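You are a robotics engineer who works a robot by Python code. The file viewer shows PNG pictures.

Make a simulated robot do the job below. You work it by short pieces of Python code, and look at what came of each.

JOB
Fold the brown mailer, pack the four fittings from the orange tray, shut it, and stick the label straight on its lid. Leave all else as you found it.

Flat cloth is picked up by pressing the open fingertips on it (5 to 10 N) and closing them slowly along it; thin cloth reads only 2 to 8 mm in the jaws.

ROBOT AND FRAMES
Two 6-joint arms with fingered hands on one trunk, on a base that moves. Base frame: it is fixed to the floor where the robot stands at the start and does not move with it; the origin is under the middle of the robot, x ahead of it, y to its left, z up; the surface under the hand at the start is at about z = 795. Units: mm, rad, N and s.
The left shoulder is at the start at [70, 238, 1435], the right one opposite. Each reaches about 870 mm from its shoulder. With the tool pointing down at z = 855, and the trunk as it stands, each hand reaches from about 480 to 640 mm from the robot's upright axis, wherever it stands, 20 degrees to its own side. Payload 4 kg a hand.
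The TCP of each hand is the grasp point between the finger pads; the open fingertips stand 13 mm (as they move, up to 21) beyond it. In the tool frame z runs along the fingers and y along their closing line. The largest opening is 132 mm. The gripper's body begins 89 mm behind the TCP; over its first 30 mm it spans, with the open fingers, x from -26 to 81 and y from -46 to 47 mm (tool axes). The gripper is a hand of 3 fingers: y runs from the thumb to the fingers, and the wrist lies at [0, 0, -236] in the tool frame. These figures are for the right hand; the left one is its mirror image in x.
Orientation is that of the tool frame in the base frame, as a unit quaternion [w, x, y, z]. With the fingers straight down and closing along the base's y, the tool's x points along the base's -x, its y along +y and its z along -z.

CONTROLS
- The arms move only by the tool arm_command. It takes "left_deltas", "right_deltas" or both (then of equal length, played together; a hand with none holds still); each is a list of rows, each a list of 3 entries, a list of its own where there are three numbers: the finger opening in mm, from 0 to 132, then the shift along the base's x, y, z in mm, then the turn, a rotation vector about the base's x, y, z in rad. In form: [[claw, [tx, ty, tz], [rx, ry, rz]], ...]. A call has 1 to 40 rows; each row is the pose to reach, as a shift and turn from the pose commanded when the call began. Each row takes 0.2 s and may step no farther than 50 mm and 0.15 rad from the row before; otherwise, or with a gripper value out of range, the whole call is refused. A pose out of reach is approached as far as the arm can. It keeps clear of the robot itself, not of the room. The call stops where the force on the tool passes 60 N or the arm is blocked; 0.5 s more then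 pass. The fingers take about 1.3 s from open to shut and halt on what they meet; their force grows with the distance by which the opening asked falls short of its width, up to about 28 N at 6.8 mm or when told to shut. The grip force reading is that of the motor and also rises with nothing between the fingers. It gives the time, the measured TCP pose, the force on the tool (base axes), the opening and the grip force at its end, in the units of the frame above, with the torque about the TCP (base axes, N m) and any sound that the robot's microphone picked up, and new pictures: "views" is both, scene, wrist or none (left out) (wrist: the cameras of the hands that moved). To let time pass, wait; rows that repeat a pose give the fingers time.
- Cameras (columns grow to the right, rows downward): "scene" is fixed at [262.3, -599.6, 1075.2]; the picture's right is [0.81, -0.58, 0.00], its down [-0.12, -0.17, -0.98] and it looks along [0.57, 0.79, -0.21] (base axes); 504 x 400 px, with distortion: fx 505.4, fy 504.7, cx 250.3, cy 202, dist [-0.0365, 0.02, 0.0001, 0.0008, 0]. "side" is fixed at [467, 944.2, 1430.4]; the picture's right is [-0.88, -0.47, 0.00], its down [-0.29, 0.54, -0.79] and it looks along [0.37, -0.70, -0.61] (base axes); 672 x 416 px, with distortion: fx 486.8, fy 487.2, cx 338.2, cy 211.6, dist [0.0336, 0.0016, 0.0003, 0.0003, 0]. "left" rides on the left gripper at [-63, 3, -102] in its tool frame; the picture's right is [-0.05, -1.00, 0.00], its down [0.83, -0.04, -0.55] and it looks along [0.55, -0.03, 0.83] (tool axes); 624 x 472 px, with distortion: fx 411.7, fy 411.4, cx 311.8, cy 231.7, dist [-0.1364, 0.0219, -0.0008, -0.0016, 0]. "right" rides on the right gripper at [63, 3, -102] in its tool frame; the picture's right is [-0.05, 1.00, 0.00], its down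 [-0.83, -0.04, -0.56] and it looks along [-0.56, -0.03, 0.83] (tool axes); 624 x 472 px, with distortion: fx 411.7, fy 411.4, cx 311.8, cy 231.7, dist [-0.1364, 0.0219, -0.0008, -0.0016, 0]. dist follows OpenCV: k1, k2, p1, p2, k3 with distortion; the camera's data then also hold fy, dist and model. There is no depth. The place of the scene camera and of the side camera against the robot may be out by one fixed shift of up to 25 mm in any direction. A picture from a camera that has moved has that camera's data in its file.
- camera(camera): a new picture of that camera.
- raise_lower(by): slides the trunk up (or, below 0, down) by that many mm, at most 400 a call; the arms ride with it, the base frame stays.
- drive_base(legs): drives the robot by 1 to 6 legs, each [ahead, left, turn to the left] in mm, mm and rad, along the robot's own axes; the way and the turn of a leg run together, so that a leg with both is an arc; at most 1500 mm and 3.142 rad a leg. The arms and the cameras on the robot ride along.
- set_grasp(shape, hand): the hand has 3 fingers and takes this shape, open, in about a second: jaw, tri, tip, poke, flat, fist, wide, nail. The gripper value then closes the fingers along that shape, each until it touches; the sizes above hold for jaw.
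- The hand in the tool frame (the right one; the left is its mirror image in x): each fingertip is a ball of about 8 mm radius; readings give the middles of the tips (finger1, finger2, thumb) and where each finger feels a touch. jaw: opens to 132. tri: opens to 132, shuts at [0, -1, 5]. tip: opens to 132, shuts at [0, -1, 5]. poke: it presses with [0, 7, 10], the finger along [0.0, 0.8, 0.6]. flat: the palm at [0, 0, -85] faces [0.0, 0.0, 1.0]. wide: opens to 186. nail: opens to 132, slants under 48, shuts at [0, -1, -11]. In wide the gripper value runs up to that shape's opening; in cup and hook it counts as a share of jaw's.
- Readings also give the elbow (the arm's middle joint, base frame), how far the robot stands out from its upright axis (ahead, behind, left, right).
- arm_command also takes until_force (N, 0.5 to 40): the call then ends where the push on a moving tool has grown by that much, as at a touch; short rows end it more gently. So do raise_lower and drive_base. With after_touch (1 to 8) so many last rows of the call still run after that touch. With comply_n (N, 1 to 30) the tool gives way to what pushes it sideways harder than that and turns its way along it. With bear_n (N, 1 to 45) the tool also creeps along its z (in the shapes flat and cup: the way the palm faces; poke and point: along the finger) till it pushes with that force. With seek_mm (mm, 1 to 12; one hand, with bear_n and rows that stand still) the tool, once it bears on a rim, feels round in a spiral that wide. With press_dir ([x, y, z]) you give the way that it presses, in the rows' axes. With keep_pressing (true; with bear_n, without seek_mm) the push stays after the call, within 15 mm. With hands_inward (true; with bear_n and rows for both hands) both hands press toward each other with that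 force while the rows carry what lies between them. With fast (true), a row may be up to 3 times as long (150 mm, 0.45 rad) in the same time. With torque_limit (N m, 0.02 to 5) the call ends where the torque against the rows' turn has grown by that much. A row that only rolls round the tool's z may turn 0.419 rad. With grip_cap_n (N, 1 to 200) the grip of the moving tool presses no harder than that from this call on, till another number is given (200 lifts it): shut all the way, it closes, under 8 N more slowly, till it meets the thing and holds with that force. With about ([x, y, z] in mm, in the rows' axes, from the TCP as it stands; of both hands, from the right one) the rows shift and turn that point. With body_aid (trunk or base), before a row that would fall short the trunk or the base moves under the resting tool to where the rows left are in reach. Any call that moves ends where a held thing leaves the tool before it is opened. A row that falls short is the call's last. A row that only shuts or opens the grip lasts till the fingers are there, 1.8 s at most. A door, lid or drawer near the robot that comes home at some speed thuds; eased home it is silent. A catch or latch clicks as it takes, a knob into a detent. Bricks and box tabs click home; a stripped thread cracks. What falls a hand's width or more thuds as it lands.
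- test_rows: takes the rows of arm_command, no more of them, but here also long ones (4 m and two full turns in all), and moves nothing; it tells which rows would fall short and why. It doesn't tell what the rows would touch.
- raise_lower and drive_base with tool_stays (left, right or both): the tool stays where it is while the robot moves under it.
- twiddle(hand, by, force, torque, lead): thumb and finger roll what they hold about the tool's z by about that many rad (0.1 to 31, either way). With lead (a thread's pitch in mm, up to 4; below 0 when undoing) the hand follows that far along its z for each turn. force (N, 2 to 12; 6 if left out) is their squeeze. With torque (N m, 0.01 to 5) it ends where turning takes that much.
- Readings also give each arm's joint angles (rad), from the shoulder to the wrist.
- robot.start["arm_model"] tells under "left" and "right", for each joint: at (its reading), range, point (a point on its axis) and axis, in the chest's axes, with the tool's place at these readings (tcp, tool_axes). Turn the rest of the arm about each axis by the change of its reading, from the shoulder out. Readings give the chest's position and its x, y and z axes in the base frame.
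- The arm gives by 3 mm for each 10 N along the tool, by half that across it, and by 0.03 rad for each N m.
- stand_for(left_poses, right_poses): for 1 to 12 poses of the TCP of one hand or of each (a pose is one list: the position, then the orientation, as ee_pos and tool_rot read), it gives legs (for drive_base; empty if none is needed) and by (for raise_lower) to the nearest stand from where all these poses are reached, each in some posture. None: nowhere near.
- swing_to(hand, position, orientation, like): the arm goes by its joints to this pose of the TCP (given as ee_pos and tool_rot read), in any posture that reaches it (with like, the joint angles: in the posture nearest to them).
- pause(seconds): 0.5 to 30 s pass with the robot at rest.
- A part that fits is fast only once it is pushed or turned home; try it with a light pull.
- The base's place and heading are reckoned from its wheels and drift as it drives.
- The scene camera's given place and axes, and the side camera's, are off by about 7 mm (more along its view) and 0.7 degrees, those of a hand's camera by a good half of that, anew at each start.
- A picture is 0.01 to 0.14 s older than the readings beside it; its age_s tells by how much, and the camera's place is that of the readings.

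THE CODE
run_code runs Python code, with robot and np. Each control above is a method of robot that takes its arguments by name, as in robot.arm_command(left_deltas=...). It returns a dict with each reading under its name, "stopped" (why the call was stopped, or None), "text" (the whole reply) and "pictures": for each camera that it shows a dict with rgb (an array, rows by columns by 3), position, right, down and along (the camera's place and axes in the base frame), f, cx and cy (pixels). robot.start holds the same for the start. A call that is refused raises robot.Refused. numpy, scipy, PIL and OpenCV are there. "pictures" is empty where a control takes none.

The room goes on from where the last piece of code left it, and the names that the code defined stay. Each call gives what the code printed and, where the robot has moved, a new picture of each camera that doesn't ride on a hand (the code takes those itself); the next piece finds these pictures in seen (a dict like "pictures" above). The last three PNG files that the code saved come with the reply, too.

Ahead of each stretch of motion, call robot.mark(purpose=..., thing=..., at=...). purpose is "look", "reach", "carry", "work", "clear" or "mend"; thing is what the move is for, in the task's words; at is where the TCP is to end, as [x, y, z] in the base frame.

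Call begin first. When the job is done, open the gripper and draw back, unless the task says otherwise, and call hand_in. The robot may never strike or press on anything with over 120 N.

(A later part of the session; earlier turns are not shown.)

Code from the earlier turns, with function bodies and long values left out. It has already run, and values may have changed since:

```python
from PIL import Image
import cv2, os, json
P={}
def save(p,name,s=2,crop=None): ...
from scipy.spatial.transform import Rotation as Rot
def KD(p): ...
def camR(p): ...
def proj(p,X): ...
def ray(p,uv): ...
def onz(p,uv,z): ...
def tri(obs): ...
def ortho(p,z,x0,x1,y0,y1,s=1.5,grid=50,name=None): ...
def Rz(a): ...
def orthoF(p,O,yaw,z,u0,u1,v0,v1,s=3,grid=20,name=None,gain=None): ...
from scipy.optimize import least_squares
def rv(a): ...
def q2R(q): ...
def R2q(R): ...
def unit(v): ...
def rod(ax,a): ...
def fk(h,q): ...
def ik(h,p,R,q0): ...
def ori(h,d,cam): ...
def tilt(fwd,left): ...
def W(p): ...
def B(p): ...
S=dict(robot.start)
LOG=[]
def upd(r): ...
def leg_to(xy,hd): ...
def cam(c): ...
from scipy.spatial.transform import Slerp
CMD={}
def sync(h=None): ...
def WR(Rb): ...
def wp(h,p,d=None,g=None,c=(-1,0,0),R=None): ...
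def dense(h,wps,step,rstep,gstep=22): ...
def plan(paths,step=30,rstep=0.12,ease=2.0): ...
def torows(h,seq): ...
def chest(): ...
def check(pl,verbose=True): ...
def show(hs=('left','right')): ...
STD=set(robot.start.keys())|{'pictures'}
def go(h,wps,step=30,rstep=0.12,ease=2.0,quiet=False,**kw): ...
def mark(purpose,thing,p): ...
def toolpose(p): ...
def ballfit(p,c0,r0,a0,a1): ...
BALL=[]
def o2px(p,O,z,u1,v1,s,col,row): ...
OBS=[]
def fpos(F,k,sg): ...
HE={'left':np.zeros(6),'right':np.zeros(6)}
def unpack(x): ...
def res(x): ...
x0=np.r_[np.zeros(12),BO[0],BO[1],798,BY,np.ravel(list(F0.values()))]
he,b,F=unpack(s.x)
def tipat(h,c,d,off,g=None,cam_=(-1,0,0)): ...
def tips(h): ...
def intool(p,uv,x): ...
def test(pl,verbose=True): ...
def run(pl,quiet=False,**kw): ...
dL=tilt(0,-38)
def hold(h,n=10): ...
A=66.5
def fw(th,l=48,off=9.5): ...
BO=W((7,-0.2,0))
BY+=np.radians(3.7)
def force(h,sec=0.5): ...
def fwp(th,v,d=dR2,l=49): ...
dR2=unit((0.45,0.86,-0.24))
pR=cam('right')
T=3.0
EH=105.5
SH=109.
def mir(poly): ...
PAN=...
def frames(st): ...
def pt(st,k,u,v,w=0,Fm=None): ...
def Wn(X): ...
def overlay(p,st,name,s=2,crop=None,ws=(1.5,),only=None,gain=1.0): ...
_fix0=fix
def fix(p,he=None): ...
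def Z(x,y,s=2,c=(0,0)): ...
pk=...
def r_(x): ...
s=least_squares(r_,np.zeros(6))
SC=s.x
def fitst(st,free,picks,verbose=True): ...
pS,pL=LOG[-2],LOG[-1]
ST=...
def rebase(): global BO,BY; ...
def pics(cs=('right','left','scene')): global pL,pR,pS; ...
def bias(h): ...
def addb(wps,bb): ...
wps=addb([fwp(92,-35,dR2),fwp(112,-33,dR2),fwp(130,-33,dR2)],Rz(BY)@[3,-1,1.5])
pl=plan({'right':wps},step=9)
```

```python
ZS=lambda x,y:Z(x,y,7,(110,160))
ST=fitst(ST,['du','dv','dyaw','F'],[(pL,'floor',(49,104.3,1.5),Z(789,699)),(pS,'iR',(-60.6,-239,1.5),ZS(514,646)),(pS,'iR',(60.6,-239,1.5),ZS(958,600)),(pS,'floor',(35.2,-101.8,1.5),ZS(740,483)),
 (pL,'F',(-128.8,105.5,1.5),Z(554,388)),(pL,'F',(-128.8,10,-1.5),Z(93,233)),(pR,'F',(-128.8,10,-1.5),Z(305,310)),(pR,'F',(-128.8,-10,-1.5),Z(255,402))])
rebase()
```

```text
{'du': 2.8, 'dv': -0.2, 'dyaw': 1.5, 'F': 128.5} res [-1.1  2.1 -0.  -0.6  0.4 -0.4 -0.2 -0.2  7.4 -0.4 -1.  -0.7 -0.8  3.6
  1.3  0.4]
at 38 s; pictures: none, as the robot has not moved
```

```python
p0=LOG[2]
print('open: finger dist',intool(p0,Z(1195,348),22),'thumb dist',intool(p0,Z(55,468),12),'thumb mid',intool(p0,Z(12,622),14))
p3=LOG[6]; print(p3['S']['right_grip_width'],'finger dist',intool(p3,Z(816,333),22),'mid',intool(p3,Z(1038,463),24),'thumb',intool(p3,Z(428,442),12),intool(p3,Z(152,592),14))
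# L hand seen from R camera: joints of finger1 (x=-22..) and thumb
pp=[p for p in LOG if p['name']=='right'][-2]
def inother(p,h,uv,x):
    q=fix(p); t=np.array(p['S'][h+'_ee_pos']);R=q2R(p['S'][h+'_tool_rot']); o=R.T@(q['position']-t); d=R.T@ray(q,uv); return (o+d*(x-o[0])/d[0]).round(1)
print('L base f1',inother(pp,'left',Z(690,212),-14),'mid',inother(pp,'left',Z(528,246),-24),'dist',inother(pp,'left',Z(412,252),-22),'thumb base',inother(pp,'left',Z(604,143),0))
# calibrate side camera on the first blank pose, then table corners
P['side']['name']='side'; SD=np.zeros(6); _fix1=fix
def fix(p,he=None):
    if p.get('name')=='side':
        x=SD if he is None else he; q=dict(p); q['position']=p['position']+x[:3]; D=rv(x[3:])
        for k in('right','down','along'): q[k]=D@p[k]
        return q
    return _fix1(p,he)
BY0=np.radians(-22.1)
def so(col,row): return proj(P['side'],Rz(BY0)@np.array([360-row/2.6,280-col/2.6,0])+[775,415,797])
pk=[((35.2,101.8),(465,844)),((-35.2,101.8),(464,1026)),((35.2,-101.8),(996,844)),((-35.2,-101.8),(996,1027)),((232.8,150.8),(339,331)),((232.8,-150.8),(1127,330)),((-60.6,239),(108,1092)),((60.6,239),(109,776)),((-60.6,-239),(1352,1092)),((60.6,-239),(1354,779)),((-118.8,0),(729,1244))]
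def r_(x):
    q=fix(P['side'],x); return np.r_[np.ravel([proj(q,b[:3]+Rz(b[3])@[u,v,0])-so(*c) for (u,v),c in pk])/0.5,x[:3]/15,x[3:]/0.01]
s=least_squares(r_,np.zeros(6)); SD=s.x; print(SD.round(3),np.abs(s.fun).max())
qs=fix(P['side'])
TAB=[onz(qs,Z(x,y,2.5),795.4) for x,y in [(1405,355),(640,1038),(660,1038),(231,648)]]
print([B(t).round(1) for t in TAB])
qc=fix(P['scene'])
print('board TL',B(tri([(qs,Z(784,143,2.5)),(qc,Z(463,48,6,(295,95)))])[0]).round(),'BL',B(tri([(qs,Z(913,458,2.5)),(qc,Z(32,915,6,(295,95)))])[0]).round(),'BR',B(onz(qs,Z(1137,302,2.5),797)).round())
print(np.degrees(BY),BO,B([*S['robot x, y, heading'][:2],0]))
```

```text
open: finger dist [ 22.   69.5 -20.7] thumb dist [ 12.  -66.7 -19.9] thumb mid [ 14.  -52.2 -49.5]
2.7 finger dist [ 22.   26.5 -14.7] mid [ 24.   39.1 -45.3] thumb [ 12.  -18.6 -18.6] [ 14.  -38.8 -46.3]
L base f1 [-14.   35.5 -93. ] mid [-24.   40.1 -40.5] dist [-22.   25.2 -10.6] thumb base [  0.  -28.5 -91.2]
[ 2.3610e+00 -1.1134e+01  2.4160e+00  3.0000e-03 -2.0000e-03 -4.0000e-03] 0.7422991486532357
[array([ -88. , -789.7,    0. ]), array([-117.3,  241. ,    0. ]), array([-125.3,  233.3,    0. ]), array([356.3, 259.9,   0. ])]
board TL [ 296. -273.  265.] BL [ 149. -286.    4.] BR [ 179. -698.    2.]
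-16.464643279554625 [787.75852182 397.63720226 795.4       ] [-504.34949498   55.0766715  -795.4       ]
at 38 s; pictures: none, as the robot has not moved
```

```python
from matplotlib.path import Path as MP
def handsph(h,w,shape='jaw'):
    "spheres (x,y,z,r) and part names in the tool frame"
    out=[];nm=[]
    ty=np.interp(w,[0,2.5,132],[0,9.5,74.5]); 
    def chain(x,sg,name,th):
        dy=np.interp(w,[0,2.5,25,132],[16,19,28,67] if th else [14,26,36,70]); my=np.interp(w,[0,2.5,25,132],[37,39,45,53] if th else [28,39,46,58])
        J=[(ty,4.3,9 if th else 8),(dy,np.interp(w,[0,25,132],[-20,-18,-20] if th else [-17,-15,-20]),10.5 if th else 10),(my,-47,12),(29 if th else 33,-92,12)]
        for i in range(3):
            for t in np.linspace(0,1,5)[:-1]:
                a,b_=np.array(J[i]),np.array(J[i+1]); c=a+(b_-a)*t; out.append((x,sg*c[0],c[1],c[2]-(1 if t else 0))); nm.append(name+str(i)+('tip' if i==0 and t==0 else ''))
    chain(12,1,'f1_',0);chain(-12,1,'f2_',0);chain(0,-1,'th_',1)
    for y in(-20,0,20):
        for z in(-110,-130): out.append((0,y,z,28));nm.append('body')
    for z in(-150,-175,-200): out.append((0,0,z,34));nm.append('cuff')
    out.append((0,0,-236,55));nm.append('wrist')
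    out+=[(68,3,-106,17),(45,0,-114,8)];nm+=['cam','cam']
    out.append((-38,0,-120,13));nm.append('block')
    o=np.array(out,float)
    if h=='left': o[:,0]*=-1
    return o,nm
def pdist(X,poly):
    poly=np.array(poly,float); a=poly; b_=np.roll(poly,-1,0); q=X[:,None,:2]
    t=np.clip(((q-a)*(b_-a)).sum(-1)/((b_-a)**2).sum(-1),0,1); d=np.linalg.norm(q-(a+t[...,None]*(b_-a)),axis=-1).min(1)
    d[MP(poly).contains_points(X[:,:2])]=0
    return np.hypot(d,np.maximum(abs(X[:,2])-T/2,0))
TABW=np.array([TAB[0][:2],TAB[1][:2],TAB[3][:2],(TAB[3]+TAB[0]-TAB[1])[:2]])
BRD=[W((149,-286,4)),W((179,-698,2)),W((296,-273,265))]
def handB(h,w_):
    p,R,g=w_; o,nm=handsph(h,g); X=(o[:,:3]@R.T+p-BO)@Rz(BY); return X,o[:,3],nm
def clear(h,w_,st,thr=12,other=None,skip=()):
    X,r,nm=handB(h,w_); Fm=frames(st); out={}
    for k in PAN:
        R,t=Fm[k]; d=pdist((X-t)@R,PAN[k][3])-r; 
        for i in range(len(d)):
            if nm[i] in skip: d[i]=999
        i=d.argmin()
        if d[i]<thr: out[k]=(round(d[i]),nm[i])
    Xw=Wn(X); d=pdist(np.c_[Xw[:,:2],np.maximum(X[:,2],0)+T/2],TABW)-r; i=d.argmin()
    if d[i]<thr: out['table']=(round(d[i]),nm[i])
    e1=unit(BRD[1]-BRD[0]); e2=BRD[2]-BRD[0]; n=unit(np.cross(e1,e2)); Rb=np.array([e1,np.cross(n,e1),n]).T
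    d=pdist((Xw-BRD[0])@Rb,[(0,0),(415,0),(415,302),(0,302)])-r; i=d.argmin()
    if d[i]<thr+15: out['board']=(round(d[i]),nm[i])
    if other is not None:
        X2,r2,n2=handB('left' if h=='right' else 'right',other); D=np.linalg.norm(X[:,None]-X2[None],axis=-1)-r[:,None]-r2[None]; i,j=np.unravel_index(D.argmin(),D.shape)
        if D[i,j]<thr+15: out['other']=(round(D[i,j]),nm[i],n2[j])
    return out
def reach(h,w_,shift=(0,0,0),q0=None):
    "shift: planned move of the robot, box axes"
    p,R,g=w_; p=p-Rz(BY)@np.array(shift,float); c,Rc=chest()
    q,e,m=ik(h,Rc.T@(p-c),Rc.T@R,S[h+'_joint angles'] if q0 is None else q0)
    return q.round(2),round(e),round(m,2)
def Ru(a): return rv([np.radians(a),0,0])
def Rv(a): return rv([0,np.radians(a),0])
def Rw(a): return Rz(np.radians(a))
def tipR(h,c,R,off,g): return wp(h,np.asarray(c,float)-R@np.asarray(off,float),g=g,R=R)
def camup(h,lam):
    sg=1 if h=='right' else -1; return ori(h,tilt(0,sg*lam),(0,0,1))
st=dict(ST); st.update(F=85,Bk=133,lid=5)
for lam in (40,55):
  for lean in (25,35,45):
    for g,u0 in ((60,-10),(45,-25)):
        R=Rv(-lean)@camup('right',lam); w_=tipR('right',(u0,-35,11),R,(-12,g/2+8.3,4.5),g)
        print(lam,lean,g,u0,clear('right',w_,st,skip=('f2_0tip',),thr=5),reach('right',w_,(0,0,-100)))
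```

```text
Traceback (most recent call last):
  File "code29", line 2, in <module>
    from matplotlib.path import Path as MP
ModuleNotFoundError: No module named 'matplotlib'
at 38 s; pictures: none, as the robot has not moved
```

```python
def handsph(h,w,shape='jaw'):
    out=[];nm=[]
    ty=np.interp(w,[0,2.5,132],[0,9.5,74.5]); 
    def chain(x,sg,name,th):
        dy=np.interp(w,[0,2.5,25,132],[16,19,28,67] if th else [14,26,36,70]); my=np.interp(w,[0,2.5,25,132],[37,39,45,53] if th else [28,39,46,58])
        J=[(ty,4.3,9 if th else 8),(dy,np.interp(w,[0,25,132],[-20,-18,-20] if th else [-17,-15,-20]),10.5 if th else 10),(my,-47,12),(29 if th else 33,-92,12)]
        for i in range(3):
            for t in np.linspace(0,1,5)[:-1]:
                a,b_=np.array(J[i]),np.array(J[i+1]); c=a+(b_-a)*t; out.append((x,sg*c[0],c[1],c[2]-(1 if t else 0))); nm.append(name+str(i)+('tip' if i==0 and t==0 else ''))
    chain(12,1,'f1_',0);chain(-12,1,'f2_',0);chain(0,-1,'th_',1)
    for y in(-20,0,20):
        for z in(-110,-130): out.append((0,y,z,28));nm.append('body')
    for z in(-150,-175,-200): out.append((0,0,z,34));nm.append('cuff')
    out.append((0,0,-236,55));nm.append('wrist')
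    out+=[(68,3,-106,17),(45,0,-114,8)];nm+=['cam','cam']
    out.append((-38,0,-120,13));nm.append('block')
    o=np.array(out,float)
    if h=='left': o[:,0]*=-1
    return o,nm
def pdist(X,poly):
    a=np.array(poly,float); b_=np.roll(a,-1,0); q=X[:,None,:2]
    t=np.clip(((q-a)*(b_-a)).sum(-1)/((b_-a)**2).sum(-1),0,1); d=np.linalg.norm(q-(a+t[...,None]*(b_-a)),axis=-1).min(1)
    cr=((a[:,1]>q[...,1])!=(b_[:,1]>q[...,1]))&(q[...,0]<(b_[:,0]-a[:,0])*(q[...,1]-a[:,1])/(b_[:,1]-a[:,1]+1e-12)+a[:,0])
    d[cr.sum(1)%2==1]=0
    return np.hypot(d,np.maximum(abs(X[:,2])-T/2,0))
TABW=np.array([TAB[0][:2],TAB[1][:2],TAB[3][:2],(TAB[3]+TAB[0]-TAB[1])[:2]])
BRD=[W((149,-286,4)),W((179,-698,2)),W((296,-273,265))]
def handB(h,w_):
    p,R,g=w_; o,nm=handsph(h,g); X=(o[:,:3]@R.T+p-BO)@Rz(BY); return X,o[:,3],nm
def clear(h,w_,st,thr=12,other=None,skip=()):
    X,r,nm=handB(h,w_); Fm=frames(st); out={}; sk=np.array([999. if n in skip else 0 for n in nm])
    for k in PAN:
        R,t=Fm[k]; d=pdist((X-t)@R,PAN[k][3])-r+sk; i=d.argmin()
        if d[i]<thr: out[k]=(round(d[i]),nm[i])
    Xw=Wn(X); d=pdist(np.c_[Xw[:,:2],np.maximum(X[:,2],0)+T/2],TABW)-r; i=d.argmin()
    if d[i]<thr: out['table']=(round(d[i]),nm[i])
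    e1=unit(BRD[1]-BRD[0]); e2=BRD[2]-BRD[0]; n=unit(np.cross(e1,e2)); Rb=np.array([e1,np.cross(n,e1),n]).T
    d=pdist((Xw-BRD[0])@Rb,[(0,0),(415,0),(415,302),(0,302)])-r; i=d.argmin()
    if d[i]<thr+15: out['board']=(round(d[i]),nm[i])
    if other is not None:
        X2,r2,n2=handB('left' if h=='right' else 'right',other); D=np.linalg.norm(X[:,None]-X2[None],axis=-1)-r[:,None]-r2[None]; i,j=np.unravel_index(D.argmin(),D.shape)
        if D[i,j]<thr+15: out['other']=(round(D[i,j]),nm[i],n2[j])
    return out
def reach(h,w_,shift=(0,0,0),q0=None):
    p,R,g=w_; p=p-Rz(BY)@np.array(shift,float); c,Rc=chest()
    q,e,m=ik(h,Rc.T@(p-c),Rc.T@R,S[h+'_joint angles'] if q0 is None else q0)
    return q.round(2).tolist(),round(e),round(m,2)
def Ru(a): return rv([np.radians(a),0,0])
def Rv(a): return rv([0,np.radians(a),0])
def Rw(a): return Rz(np.radians(a))
def tipR(h,c,R,off,g): return wp(h,np.asarray(c,float)-R@np.asarray(off,float),g=g,R=R)
def camup(h,lam):
    sg=1 if h=='right' else -1; return ori(h,tilt(0,sg*lam),(0,0,1))
st=dict(ST); st.update(F=85,Bk=133,lid=5)
for lam in (40,55):
  for lean in (25,35,45):
    for g,u0 in ((60,-10),(45,-25)):
        R=Rv(-lean)@camup('right',lam); w_=tipR('right',(u0,-35,11),R,(-12,g/2+8.3,4.5),g)
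        print(lam,lean,g,u0,clear('right',w_,st,skip=('f2_0tip',),thr=5),reach('right',w_,(0,0,-100)))
```

```text
40 25 60 -10 {'F': (-7, 'body'), 'lid': (-2, 'body'), 'eFR': (-5, 'block'), 'wR': (-6, 'body'), 'table': (-10, 'th_1')} ([-0.03, -0.16, 0.0, 1.79, 0.59, -1.48, -0.26], 0, np.float64(0.24))
40 25 45 -25 {'F': (1, 'body'), 'lid': (1, 'body'), 'eFR': (3, 'body'), 'wR': (-3, 'body'), 'table': (-9, 'th_0tip')} ([-0.05, -0.16, 0.0, 1.83, 0.59, -1.49, -0.26], 0, np.float64(0.24))
40 35 60 -10 {'F': (-12, 'body'), 'eFR': (-9, 'body'), 'table': (-12, 'th_2')} ([-0.11, -0.15, 0.0, 1.81, 0.66, -1.31, -0.43], 0, np.float64(0.25))
40 35 45 -25 {'F': (-3, 'body'), 'eFR': (-1, 'body'), 'table': (-10, 'th_1')} ([-0.14, -0.15, 0.0, 1.85, 0.65, -1.32, -0.43], 0, np.float64(0.25))
40 45 60 -10 {'F': (-11, 'body'), 'eFR': (-9, 'body'), 'table': (-12, 'th_2')} ([-0.18, -0.14, 0.0, 1.79, 0.77, -1.13, -0.63], 0, np.float64(0.26))
40 45 45 -25 {'F': (-8, 'f2_2'), 'eFR': (1, 'body'), 'table': (-11, 'th_1')} ([-0.21, -0.14, 0.0, 1.83, 0.76, -1.14, -0.63], 0, np.float64(0.26))
55 25 60 -10 {'floor': (4, 'f2_0'), 'F': (-11, 'body'), 'eFR': (-24, 'body'), 'wR': (3, 'body'), 'table': (-10, 'th_1')} ([0.04, -0.0, 0.0, 1.6, 1.0, -1.46, -0.36], 0, np.float64(0.4))
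55 25 45 -25 {'floor': (4, 'f2_0'), 'F': (-8, 'body'), 'eFR': (-15, 'body'), 'table': (-9, 'th_0tip')} ([0.02, -0.0, 0.0, 1.64, 1.01, -1.46, -0.35], 0, np.float64(0.4))
55 35 60 -10 {'floor': (4, 'f2_0'), 'F': (-11, 'body'), 'eFR': (-26, 'body'), 'table': (-12, 'th_2')} ([-0.02, 0.0, 0.0, 1.61, 1.06, -1.34, -0.56], 0, np.float64(0.4))
55 35 45 -25 {'floor': (5, 'f2_0'), 'F': (-11, 'body'), 'eFR': (-21, 'body'), 'table': (-11, 'th_1')} ([-0.04, 0.01, 0.0, 1.65, 1.06, -1.35, -0.54], 0, np.float64(0.41))
55 45 60 -10 {'floor': (4, 'f2_0'), 'F': (-11, 'body'), 'eFR': (-24, 'body'), 'oR': (4, 'block'), 'table': (-12, 'th_2')} ([-0.06, 0.01, 0.0, 1.58, 1.15, -1.23, -0.78], 0, np.float64(0.41))
55 45 45 -25 {'floor': (5, 'f2_0'), 'F': (-10, 'f1_2'), 'eFR': (-15, 'body'), 'table': (-12, 'th_2')} ([-0.09, 0.01, 0.0, 1.63, 1.15, -1.24, -0.76], 0, np.float64(0.41))
at 38 s; pictures: none, as the robot has not moved
```

```python
def cur(h): return (np.array(S[h+'_ee_pos'],float),q2R(S[h+'_tool_rot']),S[h+'_grip_width'])
def scan(pl,st,thr=6,skip=(),every=1):
    n=len(next(iter(pl.values())))
    for h in pl:
        oh='left' if h=='right' else 'right'; worst={}
        for i in range(0,n,every):
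            s_=st(i/(n-1)) if callable(st) else st
            for k,v in clear(h,pl[h][i],s_,thr,pl[oh][i] if oh in pl else cur(oh),skip).items():
                if k not in worst or v[0]<worst[k][0]: worst[k]=v+(i,)
        print(h,'clear:',worst)
RP=Rv(5)@camup('right',45)
print(RP.round(2))
w0=(CMD['right'][0]+Rz(BY)@[2.5,0,-2],None,None)
wps=[w0,fwp(100,-35,dR2),fwp(72,-38,dR2)]
Rnow=Rz(BY).T@CMD['right'][1]
Rmid=Slerp([0,1],Rot.from_matrix([Rnow,RP]))(0.5).as_matrix()
wps+=[tipR('right',(-104,-38,46),Rmid,(0,-55,4),93),wp('right',(-71,-38,46),g=50,R=RP)]
pl=plan({'right':wps},step=[3,14,14,20,20]); check(pl); test(pl)
st=dict(ST); st['F']=84
scan({'right':pl['right'][7:]},st)
```

```text
[[ 0.06  1.   -0.06]
 [ 0.71  0.    0.71]
 [ 0.7  -0.09 -0.7 ]]
right rows 21 min margin 0.32 at 20, err 0.0, max dq 0.15 q [ 0.2  -0.06  0.    1.35  0.72 -1.69 -0.01]
right clear: {}
at 38 s; pictures: scene, side
```

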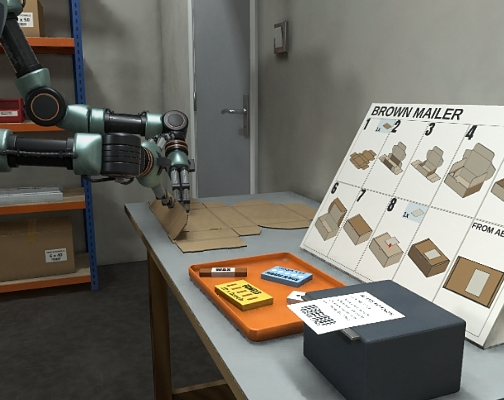

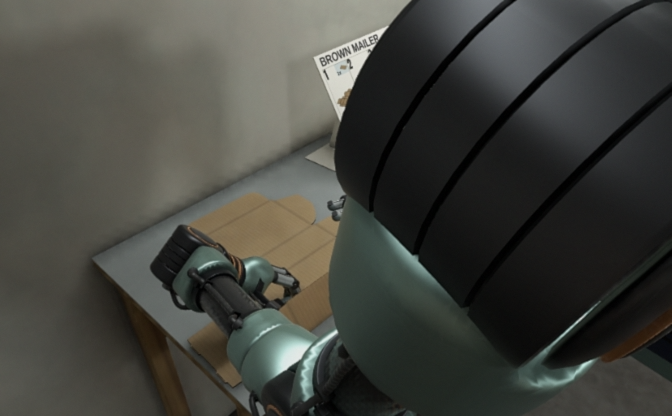

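```python
RP=Rv(-6)@camup('right',45)
p_=CMD['right'][0]+Rz(BY)@[2.5,0,-2]
r=run({'right':[(p_,CMD['right'][1],132)]*2})
Rmid=Slerp([0,1],Rot.from_matrix([Rnow,RP]))(0.5).as_matrix()
wps=[fwp(100,-35,dR2),fwp(72,-38,dR2),tipR('right',(-104,-38,46),Rmid,(0,-55,4),93),wp('right',(-71,-38,46),g=50,R=RP)]
pl=plan({'right':wps},step=[14,14,20,20]); check(pl)
scan({'right':pl['right'][6:]},st)
mark('reach','brown mailer: pinch the front wall',(-71,-38,46))
r=run(pl); print(tips('right'))
pics(); ST['F']=85
overlay(pR,ST,'r.png');overlay(pS,ST,'a.png',7,(110,160,320,270),only=['F','eFR','eFL','iR','wR']);overlay(pL,ST,'l.png')
```

```text
stopped: None {'left_still pressing with': 20, 'left_touch': [[-11.2, 2.6, 11.4], None, [0.0, -2.7, 5.5]], 'right_touch': [None, None, [-5.5, -82.5, 10.9]]}
t 38.5
right B [-44.8 -15.1 118.5] cmd [-42.4 -15.4 118.8] z [ 0.47  0.85 -0.24] F [-3.4  1.4  2. ] w 129.6 gf 0.1
right rows 19 min margin 0.34 at 16, err 0.0, max dq 0.15 q [ 0.1  -0.06  0.    1.48  0.73 -1.58 -0.14]
right clear: {}
stopped: None {'left_still pressing with': 20, 'left_touch': [[-11.5, 2.1, 10.8], None, [0.2, -2.8, 6.9]]}
t 42.9
right B [-71.1 -36.5  44.3] cmd [-71. -38.  46.] z [ 0.07  0.71 -0.7 ] F [-0.7  0.3  0. ] w 49.5 gf 0.0
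[[ -39.7  -24.4   53.1]
 [ -37.5  -41.6   35.5]
 [-104.7  -33.9   37.9]]
at 43 s; pictures: scene, side, r.png, a.png, l.png
```

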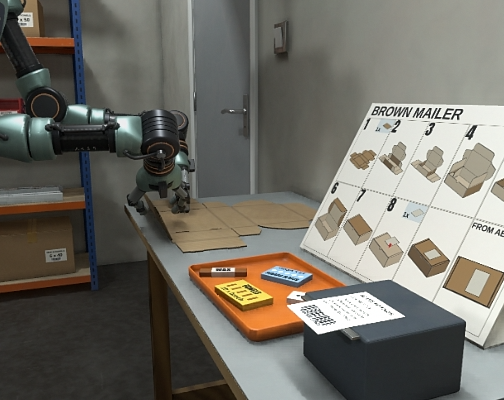

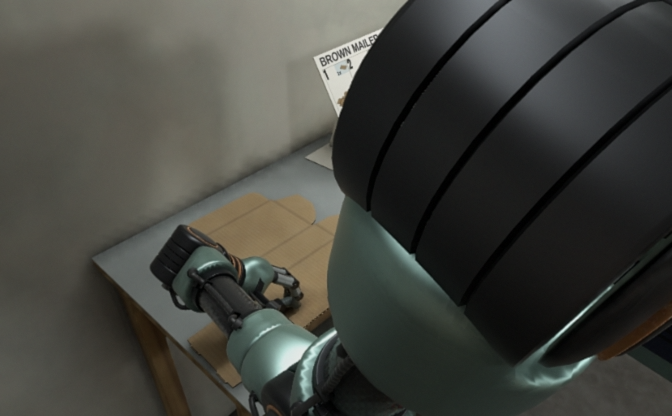

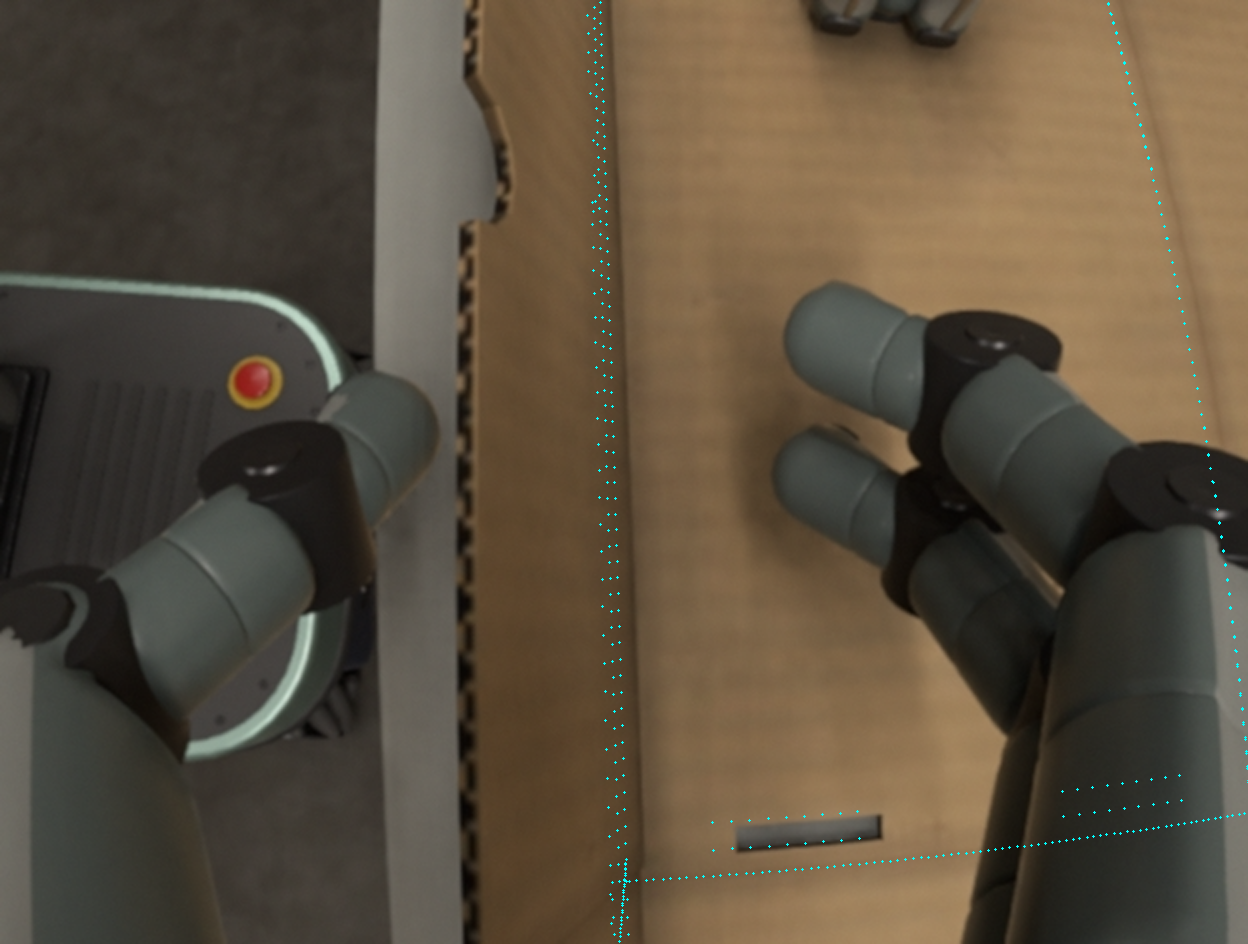

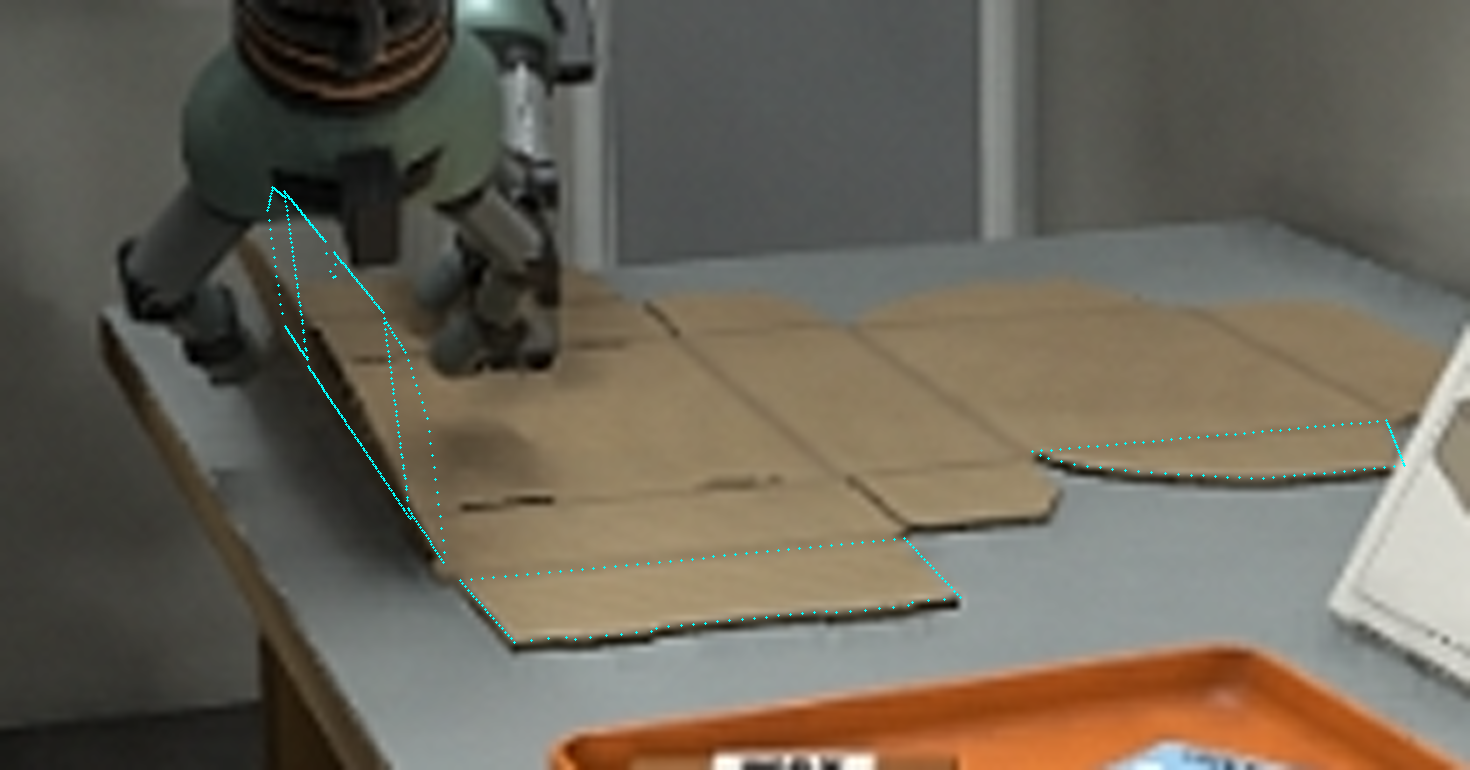

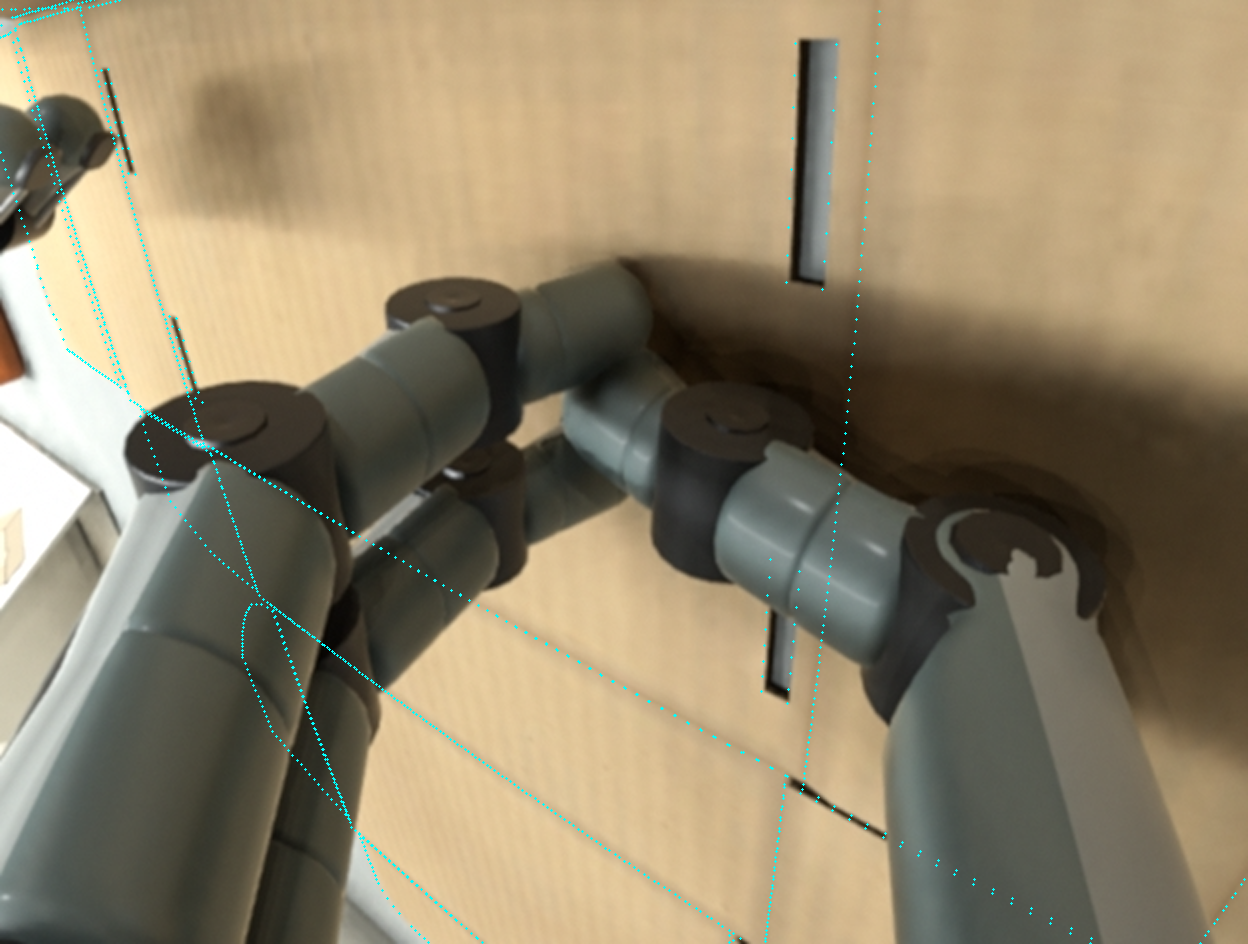

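```python
for i,c0,r0,a0,a1 in [(0,(418,169),26,120,250),(1,(409,238),22,125,240),(2,(194,212),26,-50,80)]:
    x,e=ballfit(pR,c0,r0,a0,a1); t,R=toolpose(pR); X=t+R@np.array(pR['S']['right_fingertips'][i])
    print(i,x[:2].round(1),'pred',proj(fix(pR),X).round(1),'radius',round(np.sin(x[2])*np.linalg.norm(X-pR['position']),2),e); BALL.append((pR,X,x[:2],x[2]))
OB2=[(pR,(-49,-99.3),Z(736,826)),(pR,(-21.3,-99.3),Z(880,814)),(pR,(-21.3,-104.3),Z(881,838)),(pR,(-49,-104.3),Z(737,852)),
     (pL,(-49,99.3),Z(800,39)),(pL,(-49,104.3),Z(838,39)),(pL,(-21.3,99.3),Z(791,282)),(pL,(-21.3,104.3),Z(824,287)),(pL,(49,104.3),Z(788,699)),(pL,(49,99.3),Z(766,690)),(pL,(-35.2,-101.8),Z(119,121))]
def res2(x):
    r=list(res(x[:-3])); he,b_,F=unpack(x[:-3])
    for p,(u,v),uv in OB2: r+=list((proj(fix(p,he[p['name']]),np.array([x[-3],x[-2],b_[2]])+Rz(x[-1])@[u,v,0])-uv)/1.5)
    return np.array(r)
s=least_squares(res2,np.r_[x0,BO[0],BO[1],BY],loss='soft_l1'); he2,b2,F2=unpack(s.x[:-3])
print({k:v.round(4) for k,v in he2.items()},b2,B([s.x[-3],s.x[-2],0]).round(1),np.degrees(s.x[-1]-BY)); print(s.fun.round(1))
```

```text
0 [419.7 168.9] pred [406.1 167.4] radius 8.08 0.15561849576652154
1 [410.2 237.5] pred [401.3 239.7] radius 7.92 0.19770598307014225
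2 [191.3 215.3] pred [181.2 217.5] radius 8.48 1.9142589132538506
{'left': array([ 4.0283e+00, -5.4780e-01,  3.4546e+00, -3.3000e-03,  8.0000e-04,
        1.9000e-03]), 'right': array([-2.8380e-01,  1.2624e+00,  2.9943e+00,  1.0000e-03,  2.6000e-03,
       -2.0000e-03])} [ 7.76396212e+02  4.01802661e+02  7.97213237e+02 -3.93628668e-01] [   1.    -0.8 -795.4] 0.47902439859118784
[-0.4 -0.3 -0.2 -0.2 -0.2 -0.2 -0.1 -0.2 -0.6  0.4 -0.  -0.2  0.1  0.2
 -0.3 -0.6  0.4  0.2 -0.5  0.1  0.   0.3 -0.6 -0.2 -0.4 -0.5 -0.7  0.1
 -0.5 -0.   0.2 -0.9 -0.3  0.1  0.   0.4  0.3 -0.1  0.2 -0.3  0.6  0.1
  0.2  0.  -0.2  0.4 -0.1  0.  -0.5  0.2  0.4  0.2  0.6  0.2  0.3  0.
  0.5  0.1  1.1 -0.1 -0.2  0.1  1.5 -0.6  3.8 -1.9  3.7  0.   5.   1.
 -2.  -1.2 -0.2  0.6 -0.6  0.6  1.3 -0.2  1.2 -0.7  0.2  0.4 -0.1  0.4
  1.   0.2  0.5 -0.4 -0.2 -0.4 -0.6 -0.6 -0.4  0.3 -0.1  0.  -1.   0.5
 -0.   0.7 -0.7 -1.   0.4 -0.4  1.3  0.8 -0.1 -0.4  1.1  2.1]
at 43 s; pictures: none, as the robot has not moved
```

```python
def res(x):
    he,b,F=unpack(x); r=[]
    for p,k,sg,uv in OBS: r+=list((proj(fix(p,he[p['name']]),b[:3]+Rz(b[3])@fpos(F,k,sg))-uv)/0.7)
    for p,X,uv,_ in BALL: r+=list((proj(fix(p,he[p['name']]),X)-uv)/6.0)
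    for h in he: r+=list(he[h][:3]/3)+list(he[h][3:]/0.005)
    r.append((b[2]-798.2)/1.0)
    return np.array(r)
s=least_squares(res2,np.r_[x0,BO[0],BO[1],BY],loss='soft_l1'); he2,b2,F2=unpack(s.x[:-3])
print({k:v.round(4) for k,v in he2.items()},b2,B([s.x[-3],s.x[-2],795.4]).round(1),np.degrees(s.x[-1]-BY)); print(np.abs(s.fun).max(),F2)
HE.update(he2); BO=np.array([s.x[-3],s.x[-2],795.2]); BY=s.x[-1]
ST=fitst(ST,['F'],[(pR,'F',((-128.8,0,1.5),(-128.8,50,1.5)),Z(478,300)),(pR,'F',((-128.8,0,1.5),(-128.8,50,1.5)),Z(481,700))])
q=fix(pR); print('table edge',B(onz(q,Z(378,60),795.2)).round(1),B(onz(q,Z(388,900),795.2)).round(1))
print([B(t).round(1) for t in TAB])
```

```text
{'left': array([ 4.8025e+00, -2.0700e-02,  3.3216e+00, -2.9000e-03,  6.0000e-04,
        3.5000e-03]), 'right': array([-8.5740e-01,  1.5831e+00,  3.1486e+00,  1.8000e-03,  1.6000e-03,
       -1.0000e-03])} [ 7.76960043e+02  4.01224349e+02  7.97630934e+02 -3.94877983e-01] [ 1.3 -1.3  0. ] 0.2559492669358847
1.6008368212176778 {'slot': array([ 35.21192801, 102.07821618]), 'wing': array([233.51679803, 151.0160153 ]), 'earB': array([111.74575753, 167.61835116]), 'out': array([ 67.90127531, 172.66361927]), 'fw': array([-129.12204362,  106.33422303]), 'in': array([ 60.8410807, 239.5718919])}
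{'F': 67.5} res [-0.3  0.3]
table edge [-118.7   63.7    0. ] [-112.9 -110.6    0. ]
[array([-9.28e+01, -7.88e+02,  2.00e-01]), array([-1.176e+02,  2.428e+02,  2.000e-01]), array([-1.256e+02,  2.352e+02,  2.000e-01]), array([3.561e+02, 2.596e+02, 2.000e-01])]
at 43 s; pictures: none, as the robot has not moved
```

```python
RT=Rv(-20)@camup('right',45); gT=60; offT=(0,-38.3,4.3)
def fwt(th,v=-35,l=49): u,z=fw(th,l,10.3); return tipR('right',(u,v,z),RT,offT,gT)
plL=plan({'left':[tipat('left',(8,74,24),dL,(0,0,3),0),tipat('left',(34,62,24),dL,(0,0,3),0),tipat('left',(42,60,14),dL,(0,0,3),0)],'right':[fwt(62)]},step=12)
check(plL); scan(plL,ST,thr=3)
mark('reach','brown mailer: hold the floor farther back',B(plL['left'][-1][0]))
run(plL); mark('work','brown mailer: hold the floor down',B(plL['left'][-1][0])); hold('left',20); print(tips('left'))
ths=[80,100,120,140,155,165]
pl=plan({'right':addb([fwt(t) for t in ths],Rz(BY)@[1,0,0])},step=9); check(pl)
for t in ths:
    st=dict(ST);st['F']=t; print(t,clear('right',fwt(t),st,4,cur('left')),clear('left',cur('left'),st,4))
```

```text
left rows 8 min margin 0.34 at 5, err 0.0, max dq 0.06 q [ 0.39 -0.06  0.    1.05  0.62 -1.38 -1.54]
right rows 8 min margin 0.34 at 0, err 0.0, max dq 0.03 q [-0.01 -0.05  0.    1.6   0.78 -1.43 -0.31]
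left clear: {'floor': (0, 'th_0tip', 0), 'table': (3, 'th_0tip', 0)}
right clear: {}
stopped: None {'left_touch': [None, None, [1.1, -1.7, 6.0]]}
t 45.0
left B [40.7 63.5 13.5] cmd [42.  61.8 16.4] z [-0.   -0.61 -0.79] F [-5.2  1.8 15.5] w 0.0 gf 4.9
right B [-64.7 -37.8  53.5] cmd [-63.6 -38.   55.9] z [ 0.24  0.71 -0.67] F [ 0.7 -0.2  0.3] w 59.1 gf 0.1
{'left_mean force': [-4.74, 3.88, 18.19], 'left_still pressing with': 20, 'left_touch': [None, None, [-0.2, -2.2, 7.1]], 'right_mean force': [0.07, 0.2, 0.09]} None
left B [40.8 63.5 13.3] cmd [40.8 63.5 13.3] z [-0.   -0.61 -0.79] F [-5.9  2.9 20.8] w 0.0 gf 4.7
[[28.9 57.8 10.8]
 [53.1 58.4 11.4]
 [40.6 63.7 12.5]]
right rows 13 min margin 0.34 at 7, err 0.0, max dq 0.05 q [ 0.26 -0.06  0.    1.21  0.79 -1.33 -0.38]
80 {'F': (0, 'th_0tip')} {'floor': (-2, 'th_0tip'), 'table': (1, 'th_0tip')}
100 {'F': (0, 'th_0tip')} {'floor': (-2, 'th_0tip'), 'table': (1, 'th_0tip')}
120 {'F': (0, 'th_0tip')} {'floor': (-2, 'th_0tip'), 'table': (1, 'th_0tip')}
140 {'F': (0, 'th_0tip')} {'floor': (-2, 'th_0tip'), 'table': (1, 'th_0tip')}
155 {'F': (0, 'th_0tip')} {'floor': (-2, 'th_0tip'), 'table': (1, 'th_0tip')}
165 {'F': (0, 'th_0tip')} {'floor': (-2, 'th_0tip'), 'table': (1, 'th_0tip')}
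at 46 s; pictures: scene, side
```

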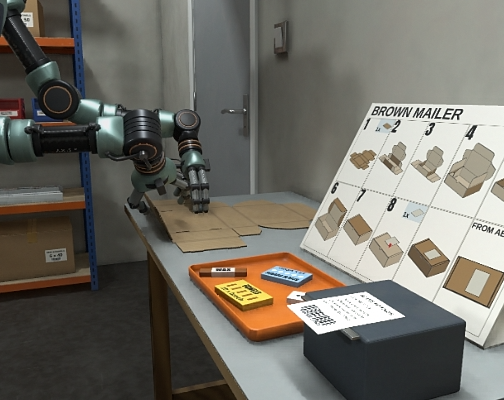

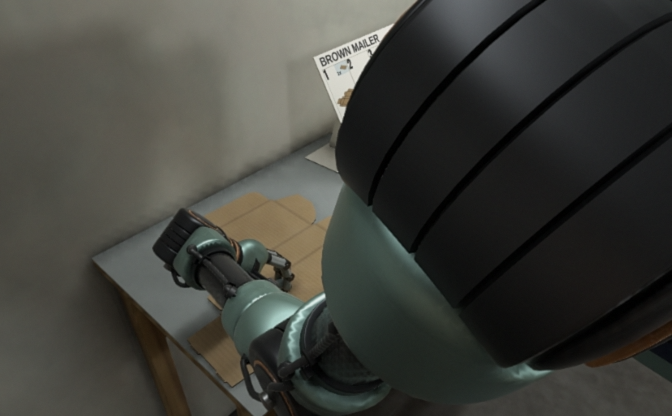

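```python
def sync(h=None):
    for hh in ([h] if h else ['left','right']):
        R=q2R(S[hh+'_tool_rot']); f=np.array(S[hh+'_contact_force'],float)
        if np.linalg.norm(f)<1.5: f=f*0
        CMD[hh]=[np.array(S[hh+'_ee_pos'],float)-R@(np.array([.15,.15,.3])*(R.T@f)),R,CMD[hh][2]]
def run(pl,quiet=False,dwell=0,**kw):
    if not test(pl): raise Exception('not in reach')
    pl={h:list(s)+[s[-1]]*dwell for h,s in pl.items()}
    n=len(next(iter(pl.values())))
    for a in range(0,n,40):
        r=upd(robot.arm_command(**{h+'_deltas':torows(h,s[a:a+40]) for h,s in pl.items()},**kw))
        extra={k:v for k,v in r.items() if k not in STD and 'joints allow' not in k}
        short=any('out of reach' in k for k in extra)
        if r['stopped'] or extra: print('stopped:',r['stopped'],extra)
        for h,s in pl.items(): CMD[h]=list(s[a:a+40][-1])
        if short or r['stopped']: break
    if not quiet: print('t',S['time_s']); show(pl.keys())
    sync()
    if short: raise Exception('fell short')
    return r
sync()
pl=plan({'right':[fwt(t) for t in ths]},step=9)
mark('work','brown mailer: crease the front wall',B(pl['right'][-1][0]))
r=run(pl,dwell=3); print(tips('right'))
pics(); ST['F']=163
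overlay(pR,ST,'r.png');overlay(pS,ST,'a.png',7,(110,160,320,270),only=['F','eFR','eFL','iR','wR']);overlay(pL,ST,'l.png')
```

```text
stopped: None {'left_mean force': [4.08, -0.58, 18.13], 'left_still pressing with': 20, 'left_touch': [[-10.3, 1.9, 9.5], None, [-0.4, -2.0, 5.2]], 'right_mean force': [-17.18, 2.57, 26.75], 'right_touch': [None, None, [-5.1, -46.3, 12.6]]}
t 49.6
right B [  8.  -37.2  51.9] cmd [ 13.1 -38.   40.1] z [ 0.21  0.72 -0.66] F [-18.9  -2.7  25.7] w 62.3 gf 0.1
[[ 42.4 -25.   68.4]
 [ 47.1 -42.1  51.9]
 [-29.8 -34.6  37.1]]
at 50 s; pictures: scene, side, r.png, a.png, l.png
```

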